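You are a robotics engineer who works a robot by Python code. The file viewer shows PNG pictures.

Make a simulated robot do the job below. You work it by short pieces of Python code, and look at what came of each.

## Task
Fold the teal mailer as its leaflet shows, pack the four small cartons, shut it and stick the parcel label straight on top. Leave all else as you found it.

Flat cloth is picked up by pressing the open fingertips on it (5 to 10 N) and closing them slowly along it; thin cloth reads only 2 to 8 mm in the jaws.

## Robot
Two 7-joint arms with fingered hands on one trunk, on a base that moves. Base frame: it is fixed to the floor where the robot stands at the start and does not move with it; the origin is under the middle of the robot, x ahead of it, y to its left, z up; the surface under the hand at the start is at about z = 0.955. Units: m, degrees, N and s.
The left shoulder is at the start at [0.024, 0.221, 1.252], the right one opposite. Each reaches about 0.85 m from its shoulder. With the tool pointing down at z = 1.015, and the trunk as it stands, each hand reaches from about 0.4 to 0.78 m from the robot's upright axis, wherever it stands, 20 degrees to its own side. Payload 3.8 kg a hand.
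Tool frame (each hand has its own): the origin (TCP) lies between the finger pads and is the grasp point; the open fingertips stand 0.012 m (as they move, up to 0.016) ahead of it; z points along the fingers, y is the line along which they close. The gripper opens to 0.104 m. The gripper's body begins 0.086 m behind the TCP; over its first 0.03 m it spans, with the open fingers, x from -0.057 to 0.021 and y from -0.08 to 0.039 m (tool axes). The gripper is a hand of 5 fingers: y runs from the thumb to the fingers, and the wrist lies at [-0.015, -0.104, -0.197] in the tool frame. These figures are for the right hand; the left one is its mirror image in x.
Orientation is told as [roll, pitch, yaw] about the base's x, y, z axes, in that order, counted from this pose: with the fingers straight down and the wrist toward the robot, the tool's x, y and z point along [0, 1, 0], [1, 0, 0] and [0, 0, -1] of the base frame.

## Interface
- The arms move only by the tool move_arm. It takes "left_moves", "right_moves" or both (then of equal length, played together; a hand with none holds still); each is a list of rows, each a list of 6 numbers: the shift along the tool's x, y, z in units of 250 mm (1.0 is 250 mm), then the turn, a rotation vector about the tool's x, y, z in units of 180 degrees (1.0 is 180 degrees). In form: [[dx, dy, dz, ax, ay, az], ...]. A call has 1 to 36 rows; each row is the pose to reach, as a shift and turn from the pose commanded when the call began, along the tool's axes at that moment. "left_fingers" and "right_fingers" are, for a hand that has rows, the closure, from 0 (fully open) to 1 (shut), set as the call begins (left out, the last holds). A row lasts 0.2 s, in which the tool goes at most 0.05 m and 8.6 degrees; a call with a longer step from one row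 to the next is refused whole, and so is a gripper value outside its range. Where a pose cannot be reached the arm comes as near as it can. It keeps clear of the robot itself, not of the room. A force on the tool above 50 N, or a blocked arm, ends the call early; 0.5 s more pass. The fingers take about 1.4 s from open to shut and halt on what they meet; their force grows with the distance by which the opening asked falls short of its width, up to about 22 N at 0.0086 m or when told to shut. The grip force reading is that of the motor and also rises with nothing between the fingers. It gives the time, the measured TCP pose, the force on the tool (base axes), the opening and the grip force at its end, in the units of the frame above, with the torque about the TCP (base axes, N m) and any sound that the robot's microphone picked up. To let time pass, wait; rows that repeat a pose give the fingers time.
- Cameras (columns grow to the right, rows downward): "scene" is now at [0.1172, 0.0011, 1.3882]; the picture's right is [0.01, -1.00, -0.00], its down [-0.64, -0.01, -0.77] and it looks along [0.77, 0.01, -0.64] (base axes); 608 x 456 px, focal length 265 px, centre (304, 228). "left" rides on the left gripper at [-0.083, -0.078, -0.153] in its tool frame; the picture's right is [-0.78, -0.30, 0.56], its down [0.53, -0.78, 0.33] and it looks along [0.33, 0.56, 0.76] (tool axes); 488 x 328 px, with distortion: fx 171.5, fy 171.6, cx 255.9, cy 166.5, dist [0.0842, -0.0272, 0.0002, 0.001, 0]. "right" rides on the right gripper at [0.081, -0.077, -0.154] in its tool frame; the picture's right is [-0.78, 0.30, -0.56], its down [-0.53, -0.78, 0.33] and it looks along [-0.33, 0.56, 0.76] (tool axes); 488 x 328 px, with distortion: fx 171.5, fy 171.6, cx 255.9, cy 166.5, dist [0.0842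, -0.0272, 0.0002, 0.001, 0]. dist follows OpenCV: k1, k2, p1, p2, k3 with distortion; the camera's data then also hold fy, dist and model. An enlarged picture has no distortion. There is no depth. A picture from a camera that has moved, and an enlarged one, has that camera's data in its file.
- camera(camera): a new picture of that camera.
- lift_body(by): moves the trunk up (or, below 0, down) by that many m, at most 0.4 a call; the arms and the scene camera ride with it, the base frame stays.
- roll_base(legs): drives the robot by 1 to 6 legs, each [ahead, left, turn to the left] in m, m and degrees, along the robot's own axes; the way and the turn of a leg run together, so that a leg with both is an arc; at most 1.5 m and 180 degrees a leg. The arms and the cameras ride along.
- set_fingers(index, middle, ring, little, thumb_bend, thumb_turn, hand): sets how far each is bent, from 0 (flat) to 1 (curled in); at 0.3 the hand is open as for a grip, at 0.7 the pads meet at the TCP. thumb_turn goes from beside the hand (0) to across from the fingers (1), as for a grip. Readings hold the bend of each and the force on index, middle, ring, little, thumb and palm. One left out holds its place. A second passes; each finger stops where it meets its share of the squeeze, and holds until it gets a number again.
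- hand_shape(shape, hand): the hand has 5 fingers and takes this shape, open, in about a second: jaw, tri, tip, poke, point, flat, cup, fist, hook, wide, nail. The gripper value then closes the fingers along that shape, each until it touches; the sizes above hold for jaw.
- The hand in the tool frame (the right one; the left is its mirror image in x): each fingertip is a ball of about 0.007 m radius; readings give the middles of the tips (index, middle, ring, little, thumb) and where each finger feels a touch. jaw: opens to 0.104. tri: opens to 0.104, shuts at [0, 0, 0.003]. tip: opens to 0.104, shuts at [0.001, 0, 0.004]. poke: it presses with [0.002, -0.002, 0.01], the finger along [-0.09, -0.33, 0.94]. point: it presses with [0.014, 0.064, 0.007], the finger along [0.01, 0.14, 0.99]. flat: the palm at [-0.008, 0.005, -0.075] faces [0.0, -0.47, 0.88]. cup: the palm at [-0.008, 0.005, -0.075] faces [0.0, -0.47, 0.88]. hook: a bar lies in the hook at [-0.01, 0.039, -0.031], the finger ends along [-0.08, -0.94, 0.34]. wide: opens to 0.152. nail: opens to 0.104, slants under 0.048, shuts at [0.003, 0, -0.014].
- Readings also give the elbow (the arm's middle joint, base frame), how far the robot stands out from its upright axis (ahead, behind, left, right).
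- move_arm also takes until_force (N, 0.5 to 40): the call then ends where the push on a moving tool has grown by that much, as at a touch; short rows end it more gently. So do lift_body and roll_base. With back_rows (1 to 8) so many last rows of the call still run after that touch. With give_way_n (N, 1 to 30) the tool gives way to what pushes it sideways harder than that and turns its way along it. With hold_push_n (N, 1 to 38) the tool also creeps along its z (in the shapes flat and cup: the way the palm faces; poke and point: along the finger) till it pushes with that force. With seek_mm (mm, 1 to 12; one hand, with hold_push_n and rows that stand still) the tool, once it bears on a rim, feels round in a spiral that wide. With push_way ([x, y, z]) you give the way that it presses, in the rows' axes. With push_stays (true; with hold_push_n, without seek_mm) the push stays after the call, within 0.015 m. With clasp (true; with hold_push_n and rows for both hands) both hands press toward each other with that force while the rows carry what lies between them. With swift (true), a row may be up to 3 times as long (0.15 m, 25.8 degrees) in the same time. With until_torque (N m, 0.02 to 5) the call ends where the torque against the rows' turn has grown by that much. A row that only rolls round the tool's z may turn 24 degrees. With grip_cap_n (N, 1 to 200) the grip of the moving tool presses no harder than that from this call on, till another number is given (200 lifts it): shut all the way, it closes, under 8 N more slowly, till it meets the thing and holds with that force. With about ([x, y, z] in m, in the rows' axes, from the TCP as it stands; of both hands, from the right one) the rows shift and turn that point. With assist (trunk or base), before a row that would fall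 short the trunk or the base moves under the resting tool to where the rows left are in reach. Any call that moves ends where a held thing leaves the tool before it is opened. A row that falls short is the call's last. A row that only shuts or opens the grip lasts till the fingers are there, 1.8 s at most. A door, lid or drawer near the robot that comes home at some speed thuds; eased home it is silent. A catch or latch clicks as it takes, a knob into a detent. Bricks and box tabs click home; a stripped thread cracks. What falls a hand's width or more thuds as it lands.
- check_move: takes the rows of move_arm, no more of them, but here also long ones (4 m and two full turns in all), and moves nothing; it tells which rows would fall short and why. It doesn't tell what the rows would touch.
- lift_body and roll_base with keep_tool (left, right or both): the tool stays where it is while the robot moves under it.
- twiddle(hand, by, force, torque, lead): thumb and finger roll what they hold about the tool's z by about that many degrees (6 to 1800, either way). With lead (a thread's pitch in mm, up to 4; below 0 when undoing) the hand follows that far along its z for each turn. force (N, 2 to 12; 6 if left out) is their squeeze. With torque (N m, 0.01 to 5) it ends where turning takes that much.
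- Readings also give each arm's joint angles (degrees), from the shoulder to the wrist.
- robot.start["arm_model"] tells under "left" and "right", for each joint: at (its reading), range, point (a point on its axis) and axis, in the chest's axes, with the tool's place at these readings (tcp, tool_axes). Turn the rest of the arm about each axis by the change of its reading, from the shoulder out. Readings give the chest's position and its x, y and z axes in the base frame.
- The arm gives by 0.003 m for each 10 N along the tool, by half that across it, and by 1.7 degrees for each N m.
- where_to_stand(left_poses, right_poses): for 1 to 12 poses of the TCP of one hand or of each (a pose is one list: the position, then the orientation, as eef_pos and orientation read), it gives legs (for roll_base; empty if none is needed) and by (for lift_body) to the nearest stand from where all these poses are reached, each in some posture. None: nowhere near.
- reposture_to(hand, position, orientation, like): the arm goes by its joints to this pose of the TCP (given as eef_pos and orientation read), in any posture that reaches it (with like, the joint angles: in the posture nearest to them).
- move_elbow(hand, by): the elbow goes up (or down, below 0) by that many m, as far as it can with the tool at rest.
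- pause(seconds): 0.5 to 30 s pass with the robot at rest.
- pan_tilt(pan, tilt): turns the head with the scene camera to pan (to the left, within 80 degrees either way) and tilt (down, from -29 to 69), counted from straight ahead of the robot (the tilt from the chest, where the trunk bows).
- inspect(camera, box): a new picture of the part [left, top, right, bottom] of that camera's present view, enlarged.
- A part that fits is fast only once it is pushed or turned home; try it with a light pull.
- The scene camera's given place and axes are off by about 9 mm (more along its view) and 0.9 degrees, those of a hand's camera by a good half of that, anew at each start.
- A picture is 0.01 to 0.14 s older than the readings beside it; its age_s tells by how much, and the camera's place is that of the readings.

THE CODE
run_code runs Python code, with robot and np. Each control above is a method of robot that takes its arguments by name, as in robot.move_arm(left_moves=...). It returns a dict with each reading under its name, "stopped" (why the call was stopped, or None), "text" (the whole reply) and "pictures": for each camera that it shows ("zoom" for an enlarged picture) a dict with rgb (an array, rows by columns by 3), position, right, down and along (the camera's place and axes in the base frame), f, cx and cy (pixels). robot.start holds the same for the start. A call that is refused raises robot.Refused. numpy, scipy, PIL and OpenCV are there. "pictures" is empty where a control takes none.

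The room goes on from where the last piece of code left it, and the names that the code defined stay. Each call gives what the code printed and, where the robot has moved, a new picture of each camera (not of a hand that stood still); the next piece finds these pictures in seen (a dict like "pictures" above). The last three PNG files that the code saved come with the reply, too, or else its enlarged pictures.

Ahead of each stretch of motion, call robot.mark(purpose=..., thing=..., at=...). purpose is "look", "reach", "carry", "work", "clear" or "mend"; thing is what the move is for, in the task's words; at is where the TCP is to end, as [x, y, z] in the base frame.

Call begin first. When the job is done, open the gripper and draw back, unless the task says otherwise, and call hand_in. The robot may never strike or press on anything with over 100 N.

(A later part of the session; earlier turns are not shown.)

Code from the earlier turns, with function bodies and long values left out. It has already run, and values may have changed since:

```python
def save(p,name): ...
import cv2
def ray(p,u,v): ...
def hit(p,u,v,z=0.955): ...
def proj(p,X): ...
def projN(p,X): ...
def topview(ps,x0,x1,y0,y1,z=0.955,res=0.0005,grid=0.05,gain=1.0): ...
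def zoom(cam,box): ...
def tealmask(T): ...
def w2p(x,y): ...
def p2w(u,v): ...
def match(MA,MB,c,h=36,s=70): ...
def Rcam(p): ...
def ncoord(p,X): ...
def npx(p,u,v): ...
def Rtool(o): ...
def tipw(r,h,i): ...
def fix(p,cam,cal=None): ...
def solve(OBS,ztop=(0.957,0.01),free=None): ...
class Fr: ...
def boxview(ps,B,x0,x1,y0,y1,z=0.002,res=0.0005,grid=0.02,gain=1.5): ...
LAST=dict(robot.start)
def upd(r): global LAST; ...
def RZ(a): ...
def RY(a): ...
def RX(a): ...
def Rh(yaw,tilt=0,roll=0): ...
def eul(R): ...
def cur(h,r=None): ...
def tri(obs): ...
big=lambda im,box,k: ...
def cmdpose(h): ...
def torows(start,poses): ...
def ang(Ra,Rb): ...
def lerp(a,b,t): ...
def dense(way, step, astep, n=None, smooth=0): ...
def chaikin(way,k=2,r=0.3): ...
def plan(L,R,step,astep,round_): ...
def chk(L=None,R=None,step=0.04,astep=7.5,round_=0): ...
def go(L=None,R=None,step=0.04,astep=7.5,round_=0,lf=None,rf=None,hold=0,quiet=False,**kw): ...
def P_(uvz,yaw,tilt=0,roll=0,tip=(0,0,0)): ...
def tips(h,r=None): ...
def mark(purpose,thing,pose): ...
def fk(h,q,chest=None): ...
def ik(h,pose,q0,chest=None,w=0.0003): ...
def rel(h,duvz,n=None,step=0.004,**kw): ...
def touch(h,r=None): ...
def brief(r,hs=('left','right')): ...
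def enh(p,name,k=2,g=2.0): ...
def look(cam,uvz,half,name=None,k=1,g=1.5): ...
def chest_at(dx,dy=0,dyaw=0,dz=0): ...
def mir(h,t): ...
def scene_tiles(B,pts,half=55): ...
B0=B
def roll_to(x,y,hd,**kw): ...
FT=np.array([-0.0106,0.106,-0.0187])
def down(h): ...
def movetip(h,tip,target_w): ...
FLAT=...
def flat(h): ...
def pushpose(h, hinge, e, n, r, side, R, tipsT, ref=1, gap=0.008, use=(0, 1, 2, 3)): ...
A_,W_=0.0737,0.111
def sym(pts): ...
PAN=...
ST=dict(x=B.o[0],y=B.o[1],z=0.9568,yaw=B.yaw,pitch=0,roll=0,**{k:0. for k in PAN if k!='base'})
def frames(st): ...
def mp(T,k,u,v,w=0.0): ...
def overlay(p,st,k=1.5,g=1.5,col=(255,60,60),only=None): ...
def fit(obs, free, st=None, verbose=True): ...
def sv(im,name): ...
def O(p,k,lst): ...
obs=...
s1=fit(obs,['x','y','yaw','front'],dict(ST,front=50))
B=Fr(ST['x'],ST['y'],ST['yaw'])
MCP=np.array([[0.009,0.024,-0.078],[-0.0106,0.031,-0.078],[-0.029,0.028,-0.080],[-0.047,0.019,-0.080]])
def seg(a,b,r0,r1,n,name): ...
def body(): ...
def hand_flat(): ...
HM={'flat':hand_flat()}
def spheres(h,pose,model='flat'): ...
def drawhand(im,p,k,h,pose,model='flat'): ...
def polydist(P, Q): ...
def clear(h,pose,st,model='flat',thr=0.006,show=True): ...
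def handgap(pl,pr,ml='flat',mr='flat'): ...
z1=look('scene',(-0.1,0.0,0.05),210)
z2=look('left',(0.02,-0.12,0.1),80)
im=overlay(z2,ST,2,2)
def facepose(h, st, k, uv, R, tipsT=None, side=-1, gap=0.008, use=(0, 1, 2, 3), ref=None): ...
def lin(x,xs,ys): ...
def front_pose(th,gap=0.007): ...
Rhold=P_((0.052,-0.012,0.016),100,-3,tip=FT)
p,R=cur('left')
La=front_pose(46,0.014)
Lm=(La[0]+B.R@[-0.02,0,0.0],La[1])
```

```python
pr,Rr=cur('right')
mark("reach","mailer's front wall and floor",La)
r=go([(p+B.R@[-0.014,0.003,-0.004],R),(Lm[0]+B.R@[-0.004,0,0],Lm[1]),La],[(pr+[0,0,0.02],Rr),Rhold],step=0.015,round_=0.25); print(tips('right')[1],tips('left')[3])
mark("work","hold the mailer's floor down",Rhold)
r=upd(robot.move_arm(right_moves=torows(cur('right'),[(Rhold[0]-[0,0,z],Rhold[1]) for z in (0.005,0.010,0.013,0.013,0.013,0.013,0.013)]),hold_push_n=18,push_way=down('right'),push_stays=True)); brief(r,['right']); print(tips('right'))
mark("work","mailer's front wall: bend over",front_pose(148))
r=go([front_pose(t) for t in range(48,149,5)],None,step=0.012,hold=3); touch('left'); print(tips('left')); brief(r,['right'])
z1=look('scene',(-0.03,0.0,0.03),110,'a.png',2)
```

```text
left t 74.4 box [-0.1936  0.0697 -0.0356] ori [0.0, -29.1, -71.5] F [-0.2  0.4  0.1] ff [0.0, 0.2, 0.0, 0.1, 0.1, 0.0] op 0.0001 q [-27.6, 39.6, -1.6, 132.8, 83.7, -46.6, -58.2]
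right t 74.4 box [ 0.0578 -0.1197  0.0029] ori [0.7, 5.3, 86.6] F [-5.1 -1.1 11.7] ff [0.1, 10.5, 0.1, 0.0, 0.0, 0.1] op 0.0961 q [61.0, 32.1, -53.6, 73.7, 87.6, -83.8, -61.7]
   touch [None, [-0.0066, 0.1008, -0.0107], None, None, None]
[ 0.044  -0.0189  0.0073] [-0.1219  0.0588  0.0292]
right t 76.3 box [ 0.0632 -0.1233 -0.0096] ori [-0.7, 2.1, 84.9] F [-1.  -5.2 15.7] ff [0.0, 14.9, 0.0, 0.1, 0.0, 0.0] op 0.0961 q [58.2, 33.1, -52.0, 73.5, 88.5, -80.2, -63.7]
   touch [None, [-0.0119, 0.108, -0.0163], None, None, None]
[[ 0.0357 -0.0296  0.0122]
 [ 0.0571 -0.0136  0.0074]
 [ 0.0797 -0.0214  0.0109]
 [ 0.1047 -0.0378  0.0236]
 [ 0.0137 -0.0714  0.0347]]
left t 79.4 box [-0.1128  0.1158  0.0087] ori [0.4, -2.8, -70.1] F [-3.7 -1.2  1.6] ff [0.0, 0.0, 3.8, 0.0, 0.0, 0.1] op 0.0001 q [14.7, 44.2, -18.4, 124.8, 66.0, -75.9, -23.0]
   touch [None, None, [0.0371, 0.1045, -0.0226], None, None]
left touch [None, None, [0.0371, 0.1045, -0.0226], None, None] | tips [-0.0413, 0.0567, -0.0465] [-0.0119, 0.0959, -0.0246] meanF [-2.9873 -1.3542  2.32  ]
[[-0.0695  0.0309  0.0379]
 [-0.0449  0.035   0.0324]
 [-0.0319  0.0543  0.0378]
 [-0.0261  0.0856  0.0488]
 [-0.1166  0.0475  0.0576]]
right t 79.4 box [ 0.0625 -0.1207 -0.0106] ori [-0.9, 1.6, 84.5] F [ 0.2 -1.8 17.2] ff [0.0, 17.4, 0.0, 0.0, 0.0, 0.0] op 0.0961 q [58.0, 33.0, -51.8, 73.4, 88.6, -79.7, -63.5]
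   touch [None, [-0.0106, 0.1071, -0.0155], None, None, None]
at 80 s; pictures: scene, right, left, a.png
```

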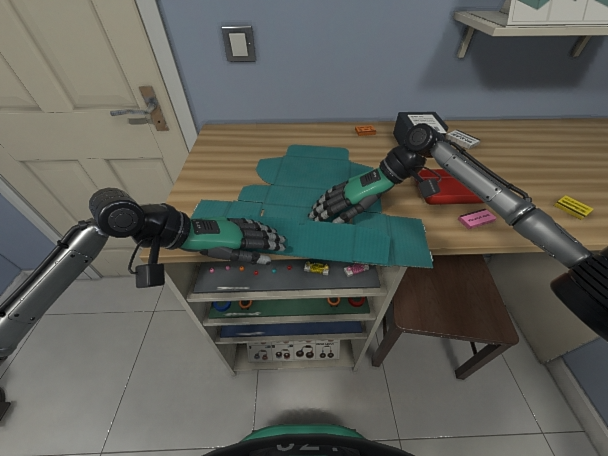

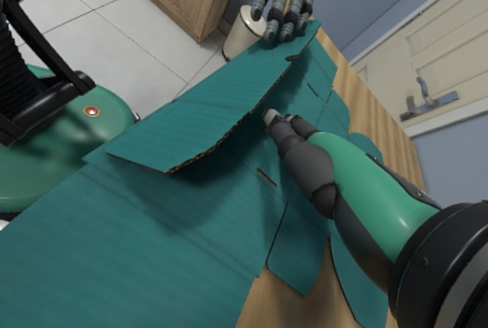

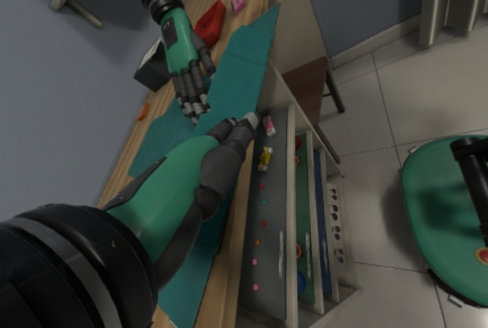

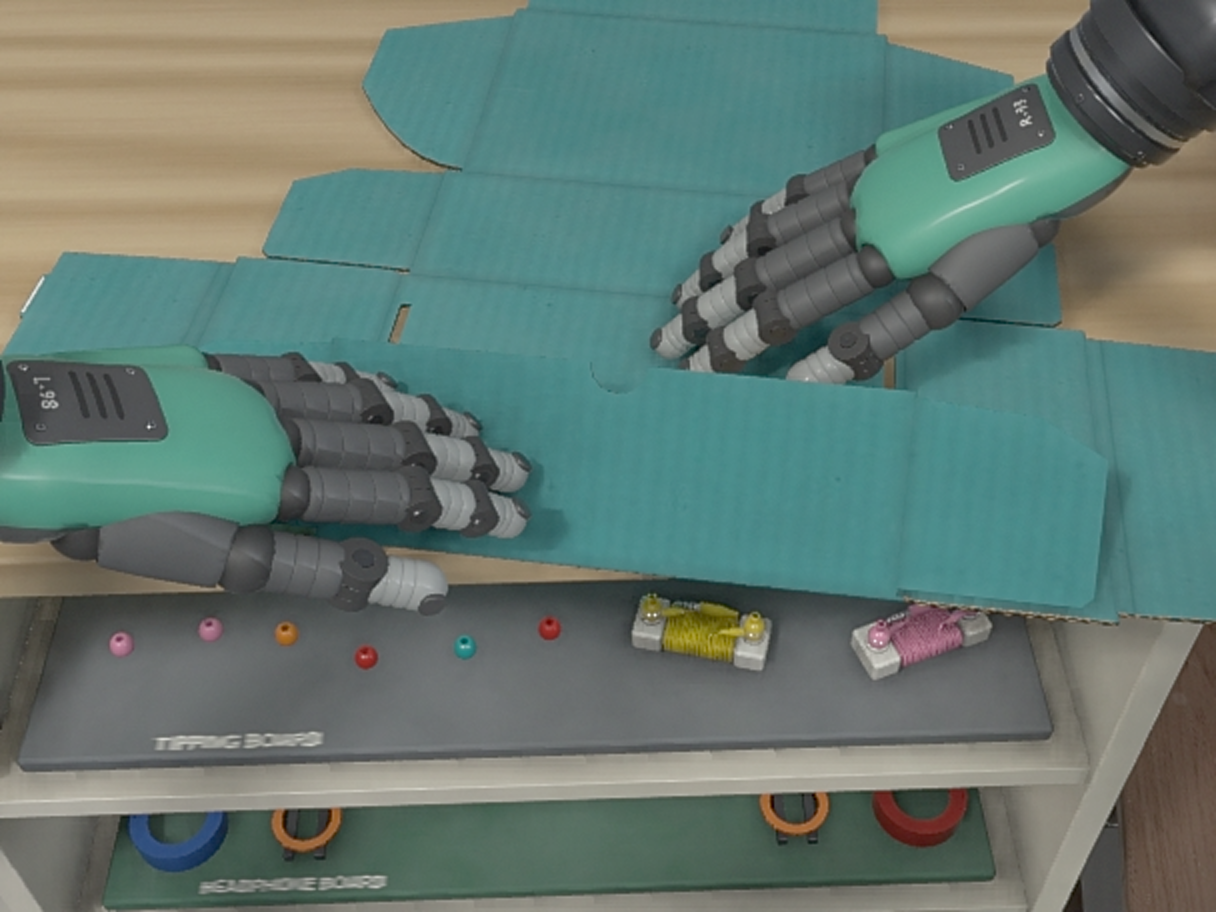

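```python
obs=O(z1,2,[(527,9,('lid',.2925,.1,.001)),(886,35,('lid',.2925,-.1,.001)),(386,30,('wingL',.263,.1655,.001)),(294,182,('earBL',.131,.178,.001)),(63,253,('innerL',.0683,.266,.001)),(238,257,('sideL',.0755,.187,.001)),(1084,332,('sideR',.0755,-.187,.001)),(1118,621,('sideR',-.0755,-.187)),(332,339,('front',-.149,.108)),(591,363,('front',-.149,.011)),(648,367,('front',-.149,-.011)),(917,391,('front',-.149,-.108)),(1107,461,('earFR',-.131,-.178))])
s1=fit(obs,['x','y','z','yaw','pitch','front'],dict(ST,front=135)); print(B.l([s1['x'],s1['y'],s1['z']]))
p,R=cur('left'); X=p+R@np.array(LAST['left_touch'][2]); T=frames(s1); print('contact in front panel',np.linalg.inv(T['front'])@np.r_[X,1]); print('F in panel',T['front'][:3,:3].T@np.array(LAST['left_mean force']))
r=upd(robot.pause(seconds=3)); touch('left'); print(r['left_finger forces'],'F in panel',T['front'][:3,:3].T@np.array(LAST['left_mean force']))
```

```text
{'x': 0.3972, 'y': 0.148, 'z': 0.9561, 'yaw': -14.6, 'pitch': -0.1, 'front': 132.3} res mm [4.8 0.9 1.  0.3 1.4 0.8 0.5 1.6 0.8 0.8 0.4 0.5 0.8]
[ 0.0151 -0.0014  0.0011]
contact in front panel [-0.1232  0.0526  0.0014  1.    ]
F in panel [ 0.2849 -1.3639 -3.7681]
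left touch [None, None, [0.0364, 0.1025, -0.022], None, None] | tips [-0.0413, 0.0567, -0.0465] [-0.0119, 0.0959, -0.0246] meanF [-2.9478 -1.0654  2.75  ]
[0.0, 0.1, 4.3, 0.0, 0.1, 0.0] F in panel [-0.0596 -1.0749 -4.0284]
at 83 s; pictures: scene
```

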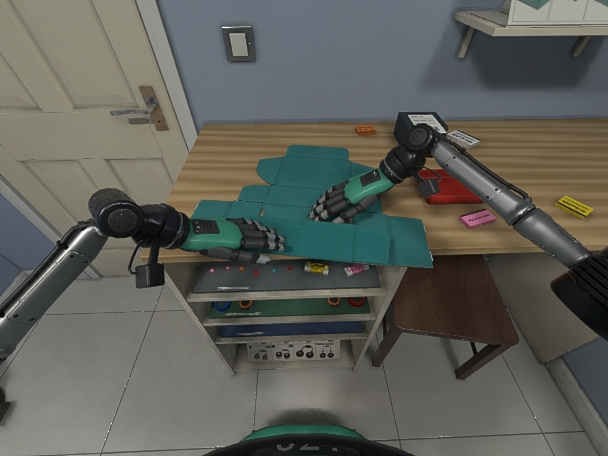

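```python
ST.update(x=s1['x'],y=s1['y'],yaw=s1['yaw'],front=132.); B=Fr(ST['x'],ST['y'],ST['yaw'])
Rwait=P_((0.150,-0.205,0.030),92,16,tip=FT)
print(B.l(Rwait[0]),B0.l(spheres('right',Rwait)[0]).round(3)[[11,23,24,25,26,27,28,29]]); 
q,e1,e2=ik('right',Rwait,LAST['right_joint angles']); print(q,e1,e2,[x.round(3) for x in fk('right',q)[2][3:6]])
C,rr,N=spheres('right',Rwait); print([(N[i],C[i].round(3),round(C[i,2]-rr[i]-0.956,3)) for i in (24,26,27,28,29,40+1,len(N)-1)])
Rin=P_((0.150,-0.075,0.012),92,16,tip=FT); q,e1,e2=ik('right',Rin,q); print(q,e1,e2)
C,rr,N=spheres('right',Rin); print([(N[i],C[i].round(3),round(C[i,2]-rr[i]-0.956,3)) for i in (24,26,27,28,29,40+1,len(N)-1)])
s=fix(robot.camera(camera='scene')['pictures']['scene'],'scene')
print('tray',[hit(s,*uv,z=0.98).round(3) for uv in [(416,169),(473,169),(491,196),(424,196)]],'pink',hit(s,478,217,z=0.97))
```

```text
[ 0.1428 -0.3021 -0.0172] [[-0.049 -0.386  0.095]
 [-0.025 -0.389  0.095]
 [-0.045 -0.407  0.092]
 [-0.047 -0.423  0.104]
 [-0.049 -0.44   0.116]
 [-0.053 -0.477  0.144]
 [-0.144 -0.43   0.11 ]
 [-0.157 -0.451  0.127]]
[  72.869    27.1193  -40.7325   10.9452   98.6365  -91.3922 -107.254 ] 0.01084917435392158 3.4742269972670012 [array([ 0.144, -0.161,  1.183]), array([ 0.223, -0.225,  1.145]), array([ 0.42 , -0.323,  1.105])]
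[('cuff', array([ 0.456, -0.265,  1.047]), np.float64(0.057)), ('cuff', array([ 0.449, -0.297,  1.071]), np.float64(0.079)), ('wrist', array([ 0.441, -0.334,  1.099]), np.float64(0.093)), ('cam', array([ 0.355, -0.276,  1.065]), np.float64(0.089)), ('cam', array([ 0.34 , -0.296,  1.082]), np.float64(0.106)), ('index', array([ 0.46 , -0.133,  1.   ]), np.float64(0.035)), ('thumb', array([ 0.43 , -0.13 ,  0.999]), np.float64(0.035))]
[  72.1405   15.6066  -44.0846   10.9415  100.7048  -83.2022 -101.2874] 0.003185573257140009 1.0175450599398363
[('cuff', array([ 0.489, -0.139,  1.029]), np.float64(0.039)), ('cuff', array([ 0.481, -0.171,  1.053]), np.float64(0.061)), ('wrist', array([ 0.473, -0.208,  1.081]), np.float64(0.075)), ('cam', array([ 0.388, -0.15 ,  1.047]), np.float64(0.071)), ('cam', array([ 0.373, -0.17 ,  1.064]), np.float64(0.088)), ('index', array([ 0.493, -0.007,  0.982]), np.float64(0.017)), ('thumb', array([ 0.462, -0.004,  0.981]), np.float64(0.017))]
tray [array([ 0.56 , -0.175,  0.98 ]), array([ 0.541, -0.327,  0.98 ]), array([ 0.431, -0.309,  0.98 ]), array([ 0.451, -0.149,  0.98 ])] pink [ 0.3765 -0.2477  0.97  ]
at 83 s; pictures: none, as the robot has not moved
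```

```python
Rwait=P_((0.152,-0.205,0.030),80,16,tip=FT)
pr,Rr=cur('right')
Rw=[(pr+B.R@[0.002,0,0.035],Rr),P_((0.11,-0.10,0.055),90,6,tip=FT),Rwait]
r=chk(None,Rw,round_=0.2)
if 'every row' in r['text']:
    mark("reach","mailer's back wall",Rwait)
    r=go(None,Rw,round_=0.2,step=0.03); print(tips('right')); brief(r,['left'])
    p,R=cur('left'); print(B.l(p),B.l(front_pose(132)[0]),B.l(front_pose(150)[0]))
z1=look('scene',(-0.03,0.0,0.03),110,'a.png',2)
```

```text
6 rows: every row is in reach
right fingertips at the last pose, as now bent (base frame): [[0.469, -0.089, 0.988], [0.494, -0.089, 0.985], [0.51, -0.107, 0.988], [0.521, -0.137, 0.995], [0.425, -0.117, 1.001]]
right t 84.7 box [ 0.1239 -0.3022 -0.0151] ori [-0.1, -12.6, 65.9] F [ 0.1  0.2 -0.1] ff [0.1, 0.1, 0.0, 0.0, 0.0, 0.0] op 0.0961 q [56.6, 39.7, -35.7, 45.0, 100.1, -81.9, -84.0]
[[ 0.1269 -0.2134  0.0307]
 [ 0.1506 -0.2097  0.0214]
 [ 0.1712 -0.2195  0.0292]
 [ 0.1893 -0.2455  0.0362]
 [ 0.0921 -0.2504  0.0431]]
left t 84.7 box [-0.1266  0.1172  0.0068] ori [0.0, -2.3, -69.4] F [-0.4 -1.4 -0.1] ff [0.0, 0.0, 0.0, 0.2, 0.1, 0.0] op 0.0001 q [14.7, 44.2, -18.5, 124.6, 65.6, -76.1, -22.4]
[-0.1266  0.1172  0.0068] [-0.1246  0.1001  0.0051] [-0.1111  0.1183  0.0072]
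at 85 s; pictures: scene, right, a.png
```

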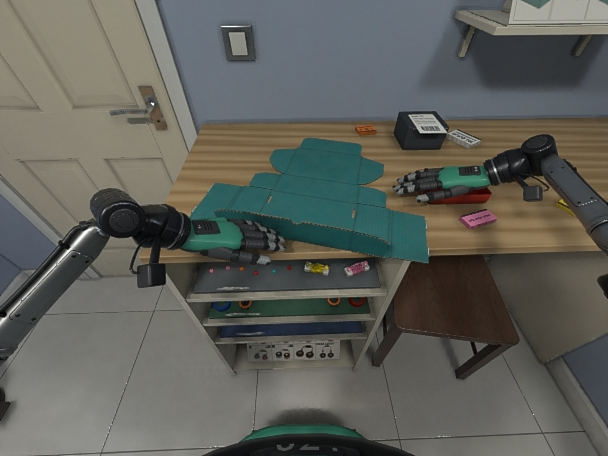

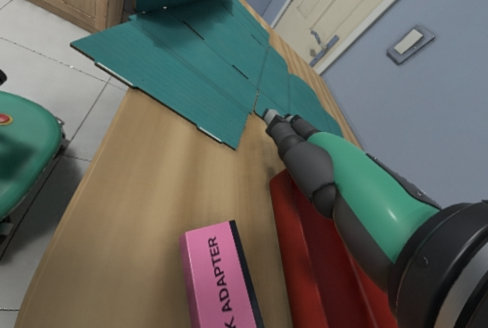

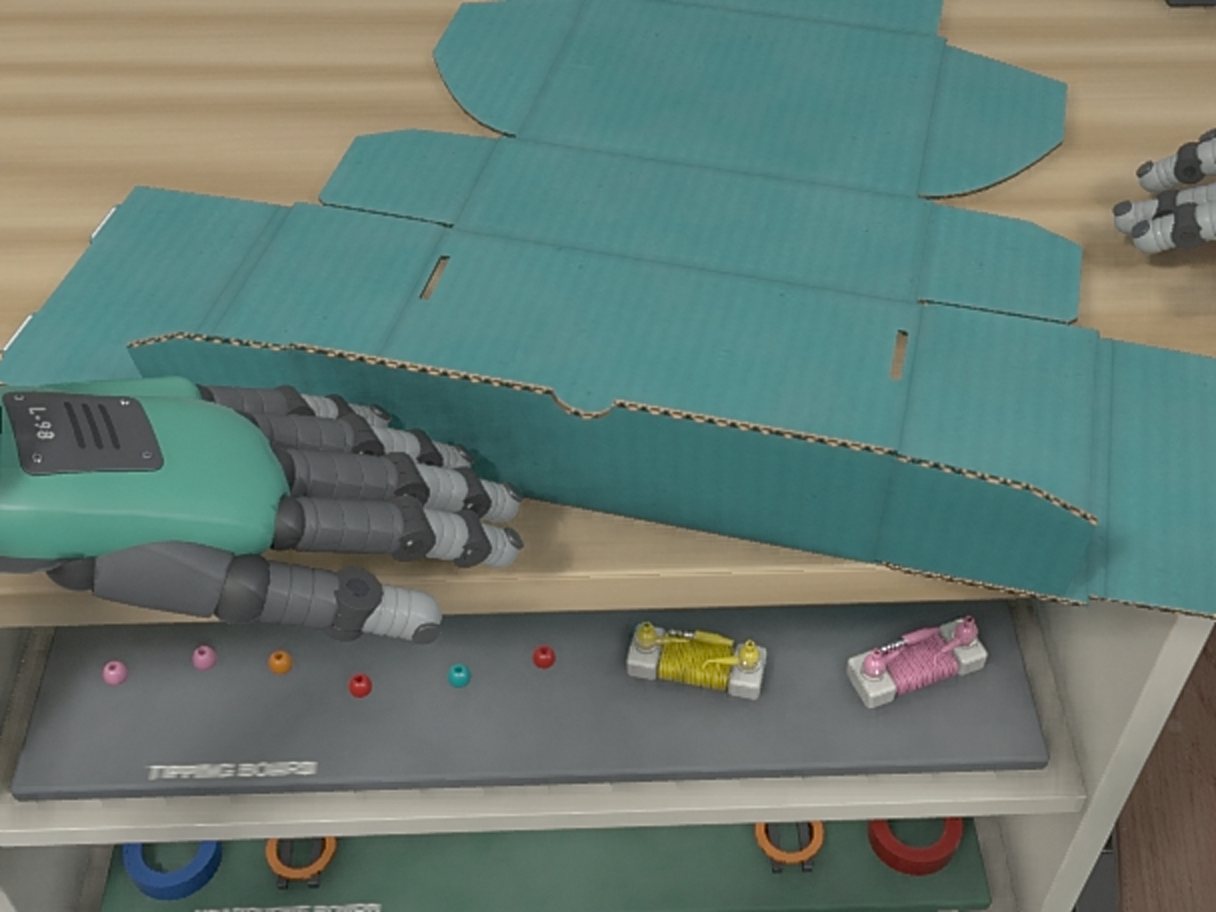

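```python
obs=O(z1,2,[(946,37,('lid',.2925,-.1,.001)),(1067,82,('wingR',.263,-.1655,.001)),(357,137,('earBL',.131,.178,.001)),(136,186,('innerL',.0683,.266,.001)),(296,202,('sideL',.0755,.187,.001)),(1099,330,('sideR',.0755,-.187,.001)),(1087,602,('sideR',-.0755,-.187)),(435,277,('base',.039,.1048,.001)),(899,354,('base',.039,-.1048,.001)),(128,347,('earFL',-.131,.178)),(292,346,('front',-.149,.108)),(553,392,('front',-.149,.011)),(616,403,('front',-.149,-.011)),(897,455,('front',-.149,-.108)),(1097,523,('earFR',-.131,-.178))])
s1=fit(obs,['x','y','z','yaw','front'],dict(ST,front=75)); print(B.l([s1['x'],s1['y'],s1['z']]))
ST.update(x=s1['x'],y=s1['y'],yaw=s1['yaw'],front=s1['front']); B=Fr(ST['x'],ST['y'],ST['yaw'])
def edge_u(v,Bf=None):
    Bf=Bf or B; a=Bf.l(B0.w([-0.2215,0.25,0])); b=Bf.l(B0.w([-0.2125,-0.25,0])); return a[0]+(b[0]-a[0])*(v-a[1])/(b[1]-a[1])
print([round(edge_u(v),3) for v in (.266,.11,0,-.11,-.266)]); print(tips('left')); print(tips('right'))
```

```text
{'x': 0.4369, 'y': 0.1357, 'z': 0.9566, 'yaw': -20.8, 'front': 79.4} res mm [0.3 0.8 0.7 0.5 0.4 0.5 0.8 0.1 0.6 0.9 0.6 0.6 0.8 0.4 1.3]
[ 0.0415 -0.002   0.0016]
[np.float64(-0.185), np.float64(-0.142), np.float64(-0.112), np.float64(-0.081), np.float64(-0.038)]
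[[-0.1263  0.0212  0.0352]
 [-0.1025  0.0283  0.0295]
 [-0.0912  0.0491  0.035 ]
 [-0.0892  0.0806  0.0464]
 [-0.1749  0.0318  0.0555]]
[[ 0.1078 -0.2009  0.0307]
 [ 0.1309 -0.1947  0.0214]
 [ 0.1525 -0.2022  0.0292]
 [ 0.1733 -0.2261  0.0362]
 [ 0.0772 -0.2415  0.0431]]
at 85 s; pictures: none, as the robot has not moved
```

```python
BT=Fr(*(B0.w([-0.1675,0,0])[:2]),-5.6); print([round(edge_u(v,BT),3) for v in (.266,.11,0,-.11,-.266)])
Lp=P_((-0.0825,-0.008,0.049),0,10.6); Lpre=(Lp[0]-Lp[1][:,2]*0.055,Lp[1])
dB=RZ(-6.6)@np.array([0.045,0,0])
p,R=cur('left'); Lw=[(p+B.R@[-0.02,0.0,0.05],R),(Lpre[0]-dB+[0,0,0.01],Lpre[1])]
r=chk(Lw,None,round_=0.3)
for pz in dense([cur('left')]+chaikin([cur('left')]+Lw)[1:],0.03,8,8): clear('left',pz,ST)
Rw_T=(BT.w([0.152,-0.205,0.030])-BT.R@Rh(80,16)@FT,BT.R@Rh(80,16)); Rin_T=(BT.w([0.150,-0.075,0.012])-BT.R@Rh(86,16)@FT,BT.R@Rh(86,16))
ch=chest_at(*dB[:2])
for h,pz in (('right',Rw_T),('right',Rin_T),('left',Lp),('left',(BT.w([-0.075,-0.008,0.12]),BT.R@Rh(0,0)))): 
    q,e1,e2=ik(h,pz,LAST[h+'_joint angles'],ch); print(h,q.round(0),round(e1,4))
```

```text
[np.float64(-0.051), np.float64(-0.05), np.float64(-0.049), np.float64(-0.049), np.float64(-0.048)]
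8 rows: every row is in reach
left fingertips at the last pose, as now bent (base frame): [[0.381, 0.124, 1.111], [0.399, 0.141, 1.106], [0.399, 0.165, 1.11], [0.384, 0.194, 1.119], [0.331, 0.112, 1.125]]
    
    front/ring 5 
    
    
    
    
    
    
right [ 57.  37. -36.  43. 103. -88. -91.] 0.0
right [ 55.  28. -40.  49. 100. -81. -85.] 0.0
left [ 29.  22. -49. 130.   5. -92.  43.] 0.0
left [  69.   23.  -68.  130.   39. -115.   85.] 0.0
at 85 s; pictures: scene
```

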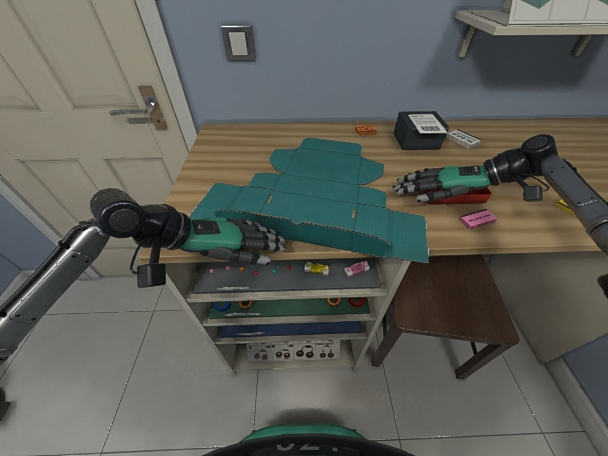

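```python
mark("reach","mailer's front wall",Lp)
r=go([(p+B.R@[-0.025,0.0,0.05],R),(Lpre[0]-dB+[0,0,0.012],Lpre[1])],None,round_=0.3)
r=upd(robot.hand_shape(shape='jaw',hand='left'))
r=upd(robot.roll_base(legs=[[0.045,0,0]])); print(r['robot x, y, heading']); print(tips('left')); print(tips('right'))
r=go([Lpre,Lp],[Rw_T],step=0.02,round_=0.3,lf=0.45); print(tips('left'))
z1=look('left',(-0.08,0,0.05),130,'a.png',1.5)
```

```text
left t 86.8 box [-0.1368 -0.0195  0.116 ] ori [0.0, -10.7, -20.8] F [ 0.7  0.5 -0.4] ff [0.2, 0.0, 0.0, 0.1, 0.1, 0.1] op 0.0001 q [35.7, 17.5, -44.9, 134.1, 9.7, -104.0, 40.9]
[-0.0558, 0.2026, -6.8]
[[-0.0408 -0.0156  0.1242]
 [-0.0406  0.0019  0.123 ]
 [-0.0403  0.0186  0.1274]
 [-0.0498  0.0325  0.144 ]
 [-0.1563 -0.0091  0.1029]]
[[ 0.1476 -0.1899  0.0318]
 [ 0.1707 -0.1818  0.0234]
 [ 0.1923 -0.1911  0.0304]
 [ 0.2131 -0.2149  0.0376]
 [ 0.117  -0.2304  0.0444]]
left t 90.9 box [-0.0815 -0.0087  0.0474] ori [-0.1, -10.7, -20.8] F [ 0.9  0.2 -0.5] ff [0.1, 0.1, 0.1, 0.1, 0.1, 0.0] op 0.0576 q [28.6, 21.7, -48.4, 129.6, 4.4, -91.6, 42.5]
right t 90.9 box [ 0.143  -0.2596 -0.0191] ori [0.2, -15.9, 74.2] F [ 0.5 -0.5  0. ] ff [0.1, 0.0, 0.0, 0.0, 0.1, 0.0] op 0.0961 q [58.4, 35.9, -35.7, 39.1, 101.7, -88.1, -92.2]
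[[-0.0461 -0.0149  0.0499]
 [-0.0454  0.0027  0.0507]
 [-0.0461  0.019   0.0544]
 [-0.0452  0.0346  0.0656]
 [-0.1176 -0.0092  0.038 ]]
at 91 s; pictures: scene, right, left, a.png
```

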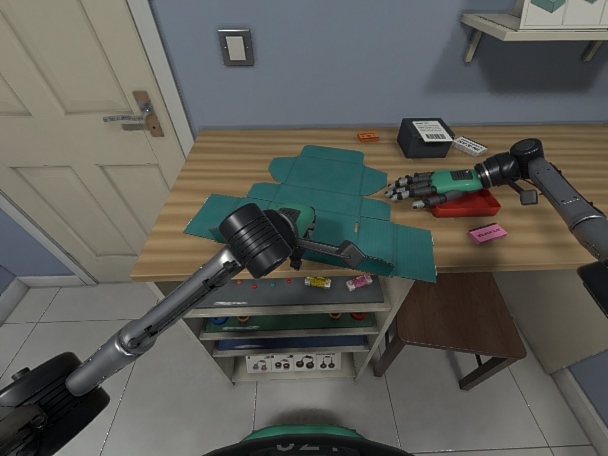

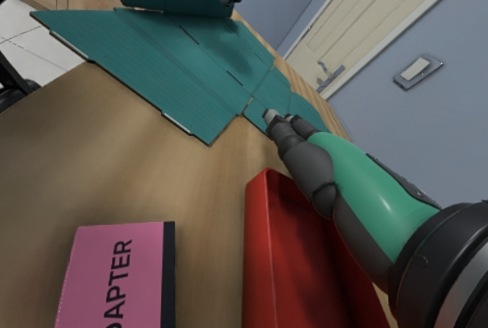

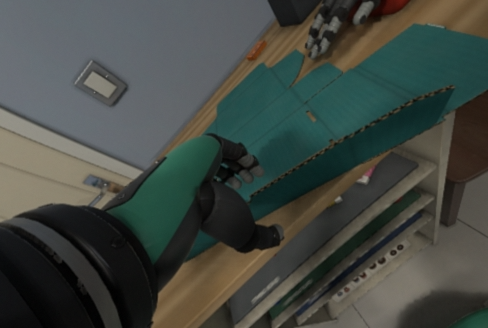

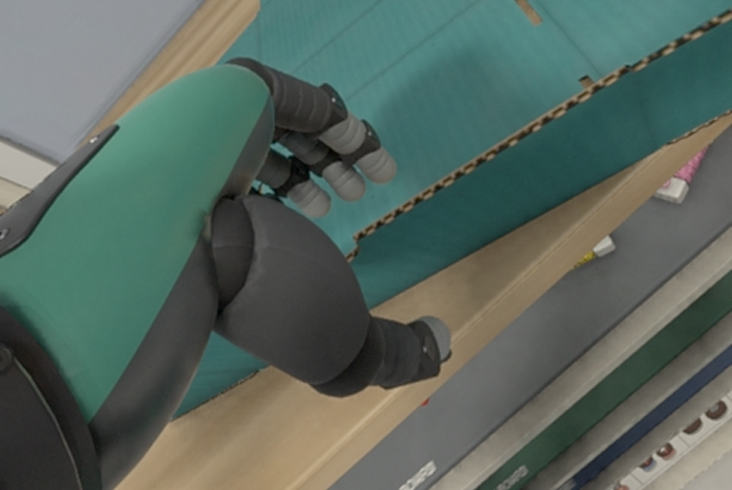

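```python
r=upd(robot.move_arm(left_moves=[[0]*6],left_fingers=1.0,grip_cap_n=16)); brief(r,['left']); print(r['left_grip_force'],r['left_fingertips'])
p,R=cur('left'); pb=B.l(p); Rb=B.R.T@R
Lt=(BT.w(pb+[0,0,0.012]),BT.R@Rb)
mark("carry","mailer: set it straight at the table's edge",Lt)
r=go([(p+[0,0,0.012],R),Lt],None,step=0.015,astep=2.5,round_=0.3); print(r['left_moment'])
Bold=B; B=BT
z1=look('scene',(0.13,0.0,0.0),170,'a.png',2)
```

```text
left t 93.5 box [-0.0813 -0.0089  0.0472] ori [0.0, -10.6, -20.9] F [-0.  -0.2  0.2] ff [6.6, 3.0, 3.0, 0.5, 13.1, 0.1] op 0.0 q [28.6, 21.8, -48.5, 129.6, 4.4, -91.5, 42.4]
   touch [[-0.0058, -0.0009, 0.0041], [0.0105, -0.0006, 0.0034], [0.027, -0.0018, 0.0008], [0.0434, -0.0032, -0.0111], [-0.0003, -0.0042, 0.0022]]
16.3 [[-0.0067, 0.0029, 0.0036], [0.0104, 0.0042, 0.0028], [0.0279, 0.0037, 0.0004], [0.0425, 0.0017, -0.0124], [0.0004, -0.0094, 0.0029]]
left t 95.5 box [-0.1343 -0.033   0.0616] ori [-0.1, -10.7, -5.7] F [0.2 0.4 0. ] ff [8.1, 3.5, 1.5, 0.2, 13.8, 0.1] op 0.0 q [27.7, 13.5, -58.5, 134.5, -13.6, -111.0, 54.5]
   touch [[-0.0045, 0.0, 0.0042], [0.0099, -0.002, 0.0038], [0.0265, -0.0034, -0.0001], None, [0.0004, -0.004, 0.0029]]
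[0.05, 0.02, -0.04]
at 95 s; pictures: scene, left, a.png
```

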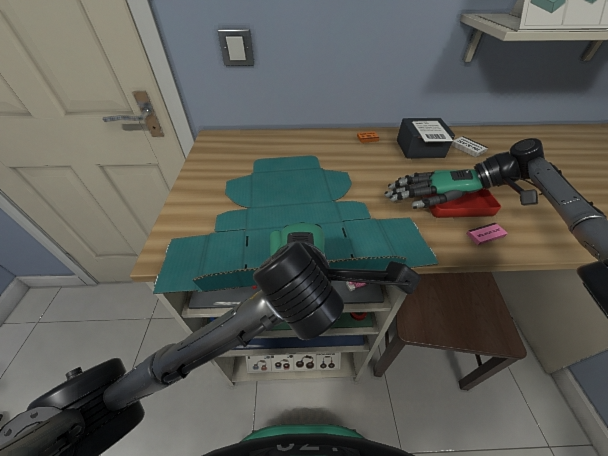

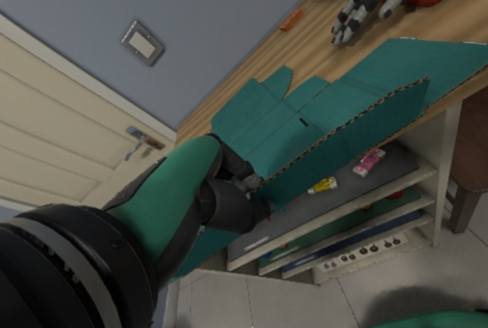

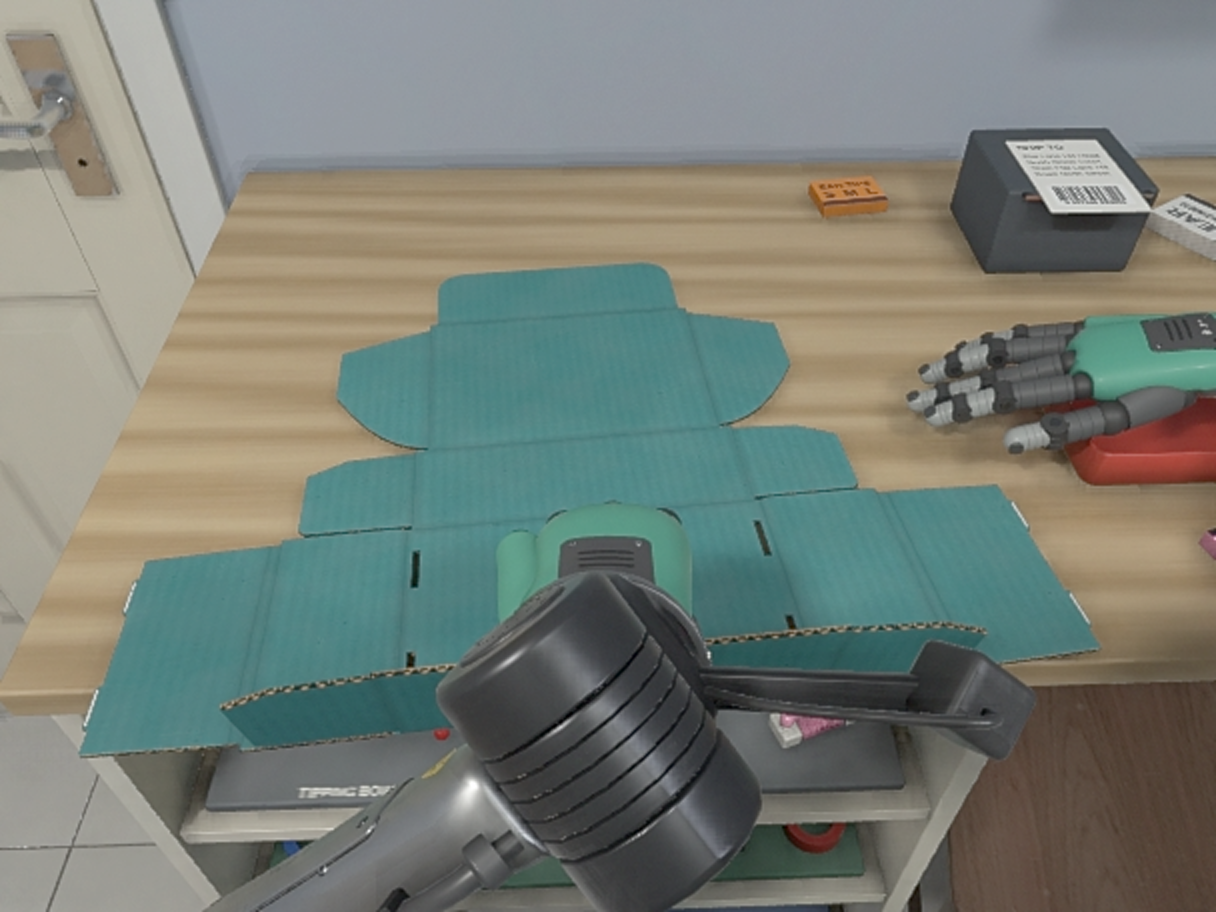

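```python
obs=O(z1,2,[(685,307,('lid',.2925,-.1,.001)),(431,326,('lid',.2925,.1,.001)),(775,322,('wingR',.263,-.1655,.001)),(342,353,('wingL',.263,.1655,.001)),(307,478,('earBL',.131,.178,.001)),(838,434,('earBR',.131,-.178,.001)),(145,562,('innerL',.0683,.266,.001)),(997,485,('innerR',.0683,-.266,.001)),(79,755,('innerL',-.0683,.266)),(1101,650,('innerR',-.0683,-.266)),(416,569,('base',.039,.1048,.001)),(763,538,('base',.039,-.1048,.001)),(220,707,('earFL',-.131,.178)),(986,632,('earFR',-.131,-.178))])
s1=fit(obs,['x','y','z','yaw','pitch','roll','front','back'],dict(ST,x=BT.o[0],y=BT.o[1],yaw=0,front=75)); print(B.l([s1['x'],s1['y'],s1['z']]))
```

```text
{'x': 0.3786, 'y': 0.1618, 'z': 0.9659, 'yaw': -0.1, 'pitch': 4.6, 'roll': 0.0, 'front': 72.2, 'back': 4.1} res mm [0.3 0.8 0.5 0.8 0.7 0.7 0.9 0.4 0.2 0.4 1.  0.6 0.5 0.7]
[-0.0023  0.0085  0.0109]
at 95 s; pictures: none, as the robot has not moved
```

```python
p,R=cur('left')
Lt=(BT.w([-0.068,-0.008,0.135]),BT.R@Rh(-5.3,16))
print(B.l(p)); r=chk([Lt],None,step=0.015)
if 'every row' in r['text']:
    mark("work","mailer: tip its front up",Lt)
    r=go([Lt],None,step=0.015,astep=2.5)
z1=look('scene',(0.13,0.0,0.04),170,'a.png',2); z2=look('right',(0.12,-0.1,0.03),110,'b.png',2)
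```

```text
[-0.08   -0.0085  0.0616]
5 rows: every row is in reach
left fingertips at the last pose, as now bent (base frame): [[0.316, 0.146, 1.087], [0.318, 0.162, 1.086], [0.319, 0.178, 1.09], [0.318, 0.194, 1.102], [0.305, 0.154, 1.084]]
left t 96.9 box [-0.0663 -0.0071  0.1337] ori [0.2, -15.8, -10.6] F [ 0.1  0.1 -1.6] ff [10.0, 2.6, 1.3, 0.5, 14.5, 0.0] op 0.0 q [36.0, 10.7, -53.8, 137.7, -8.5, -114.9, 47.4]
   touch [[-0.0054, 0.002, 0.0033], [0.0097, -0.0015, 0.0032], [0.0263, -0.0041, -0.0012], [0.0409, -0.0047, -0.0124], [0.0018, -0.0031, 0.0024]]
at 97 s; pictures: scene, left, a.png, b.png
```

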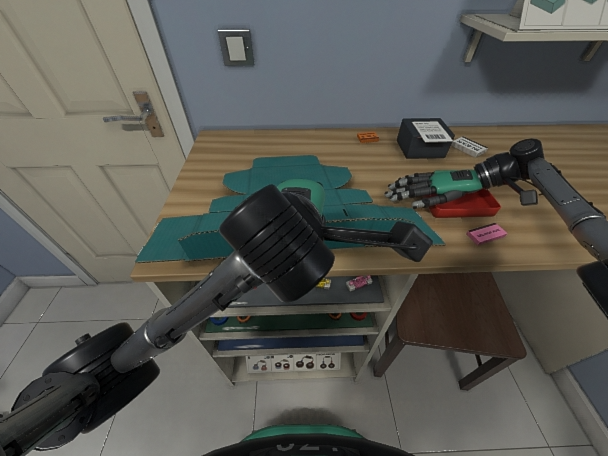

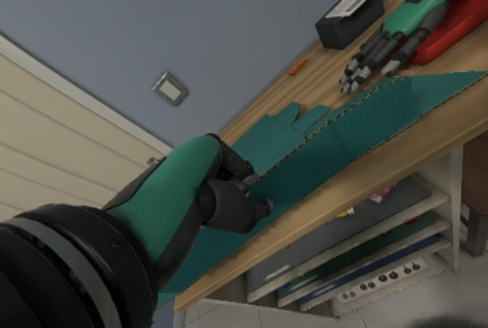

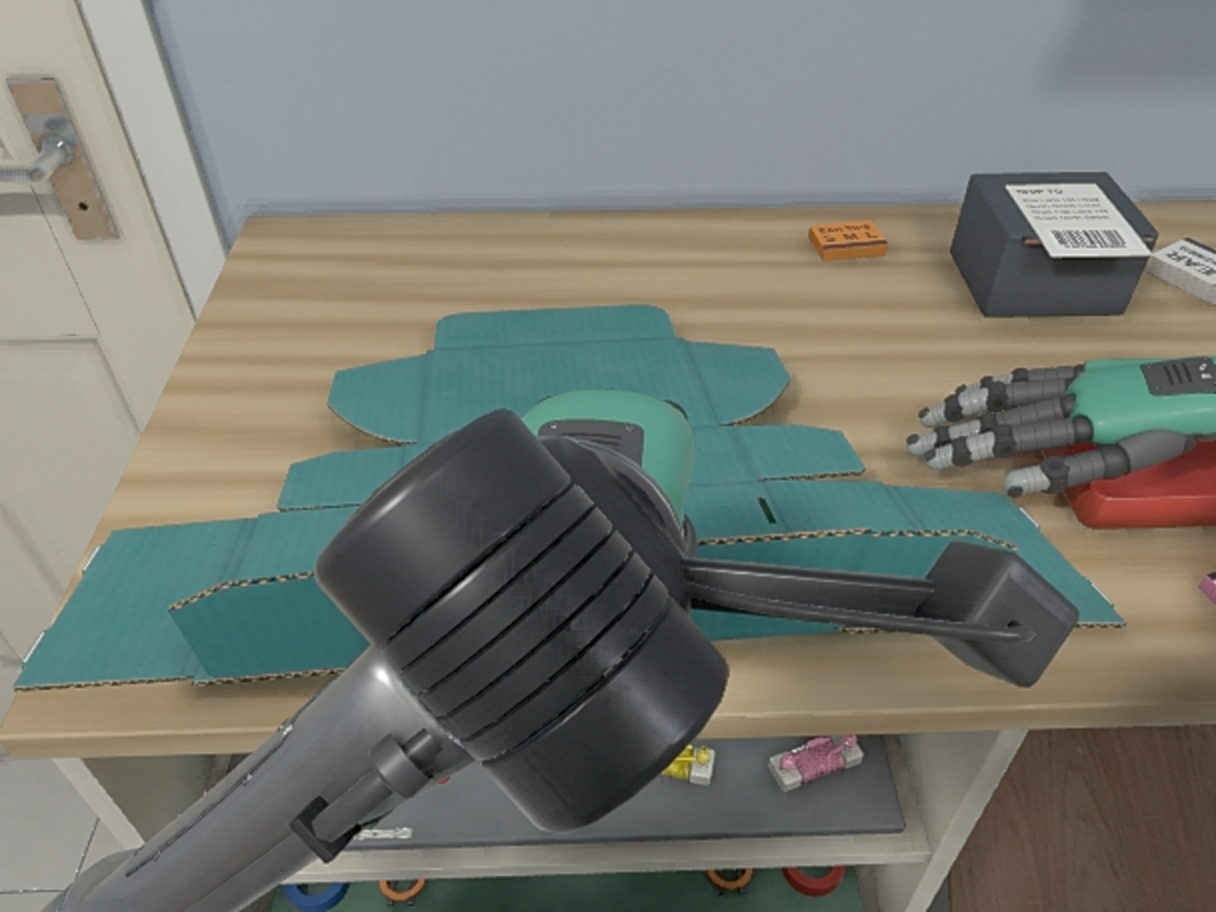

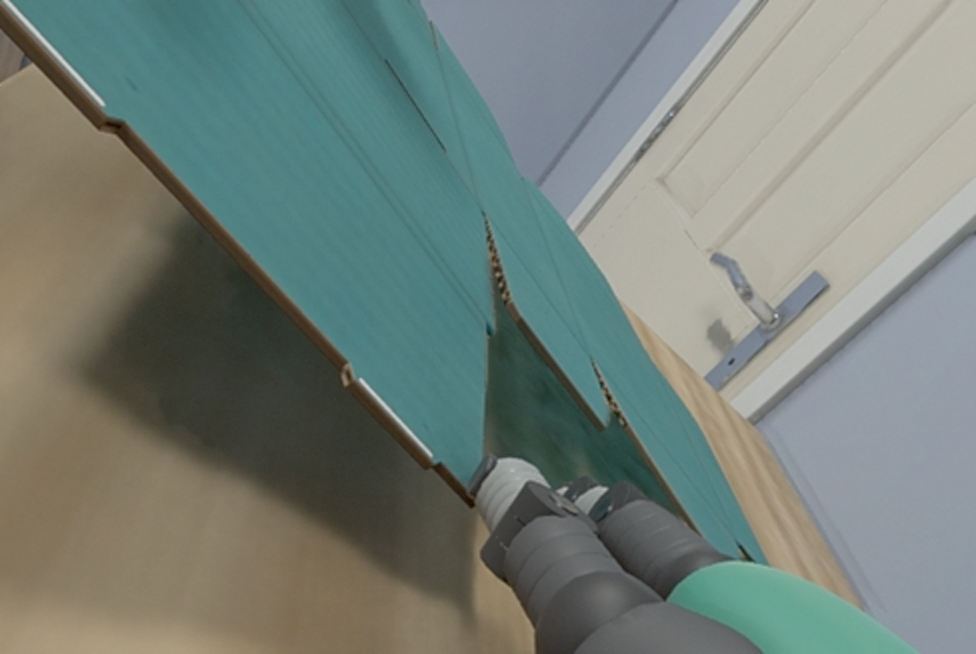

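```python
obs=O(z1,2,[(681,338,('lid',.2925,-.1,.001)),(428,350,('lid',.2925,.1,.001)),(775,348,('wingR',.263,-.1655,.001)),(336,372,('wingL',.263,.1655,.001)),(291,465,('earBL',.131,.178,.001)),(843,432,('earBR',.131,-.178,.001)),(111,531,('innerL',.0683,.266,.001)),(260,514,('sideL',.0755,.187,.001)),(881,483,('sideR',.0755,-.187,.001)),(15,689,('innerL',-.0683,.266)),(1127,625,('innerR',-.0683,-.266)),(767,510,('base',.039,-.1048,.001)),(169,609,('earFL',-.131,.178)),(1018,546,('earFR',-.131,-.178))])+O(z2,2,[(604,428,('earBR',.131,-.178)),(472,504,('innerR',.0683,-.266)),(490,332,('sideR',.0755,-.187)),(485,213,('earBR',.077,-.108))])
s1=fit(obs,['x','y','z','yaw','pitch','roll','front','back','lid','sideL','sideR'],dict(s1,pitch=20,z=1.02,back=10)); print(B.l([s1['x'],s1['y'],s1['z']]))
T=frames(s1)
for k,u,v in (('earBR',.08,-.178),('earBR',.131,-.178),('back',.1485,-.108),('wingR',.182,-.148),('wingR',.211,-.1655),('innerR',.0683,-.266),('tuck',.361,0)): print(k,B.l(mp(T,k,u,v)))
print(tips('right'))
```

```text
{'x': 0.3904, 'y': 0.162, 'z': 1.0265, 'yaw': 0.2, 'pitch': 13.3, 'roll': 1.2, 'front': 68.5, 'back': 0.9, 'lid': 2.5, 'sideL': -0.6, 'sideR': -6.4} res mm [1.5 0.9 1.6 0.1 0.6 2.2 2.  1.2 1.5 1.3 2.  1.6 1.6 0.3 2.5 1.  2.8 2.7]
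[0.0094 0.0098 0.0715]
earBR [ 0.1041 -0.1594  0.0497]
earBR [ 0.1537 -0.1544  0.0386]
back [ 0.1639 -0.083   0.0362]
wingR [ 0.2006 -0.1195  0.0297]
wingR [ 0.2307 -0.134   0.0243]
innerR [ 0.0973 -0.2473  0.0339]
tuck [0.3617 0.0455 0.0017]
[[ 0.1318 -0.2141  0.0318]
 [ 0.1558 -0.2083  0.0238]
 [ 0.1761 -0.2205  0.0302]
 [ 0.1939 -0.2471  0.0357]
 [ 0.0966 -0.2513  0.0419]]
at 97 s; pictures: none, as the robot has not moved
```

```python
p,R=cur('left')
Lt=(p+BT.R@[-0.004,0.012,0.004],RZ(-5)@R)
r=go([Lt],None,step=0.006,astep=1.3)
z1=look('scene',(0.13,0.0,0.04),170,'a.png',2); z2=look('right',(0.12,-0.1,0.03),110,'b.png',2)
```

```text
left t 98.4 box [-0.0708  0.0052  0.1379] ori [-0.2, -15.7, -15.7] F [-0.3  0.1 -1.5] ff [10.9, 2.0, 0.5, 0.1, 13.7, 0.1] op 0.0 q [33.9, 14.2, -49.7, 141.7, -2.8, -111.7, 43.7]
   touch [[-0.0073, 0.0019, 0.0036], [0.01, -0.0023, 0.0028], [0.0261, -0.005, -0.0002], None, [0.0004, -0.0036, 0.0033]]
at 98 s; pictures: scene, left, a.png, b.png
```

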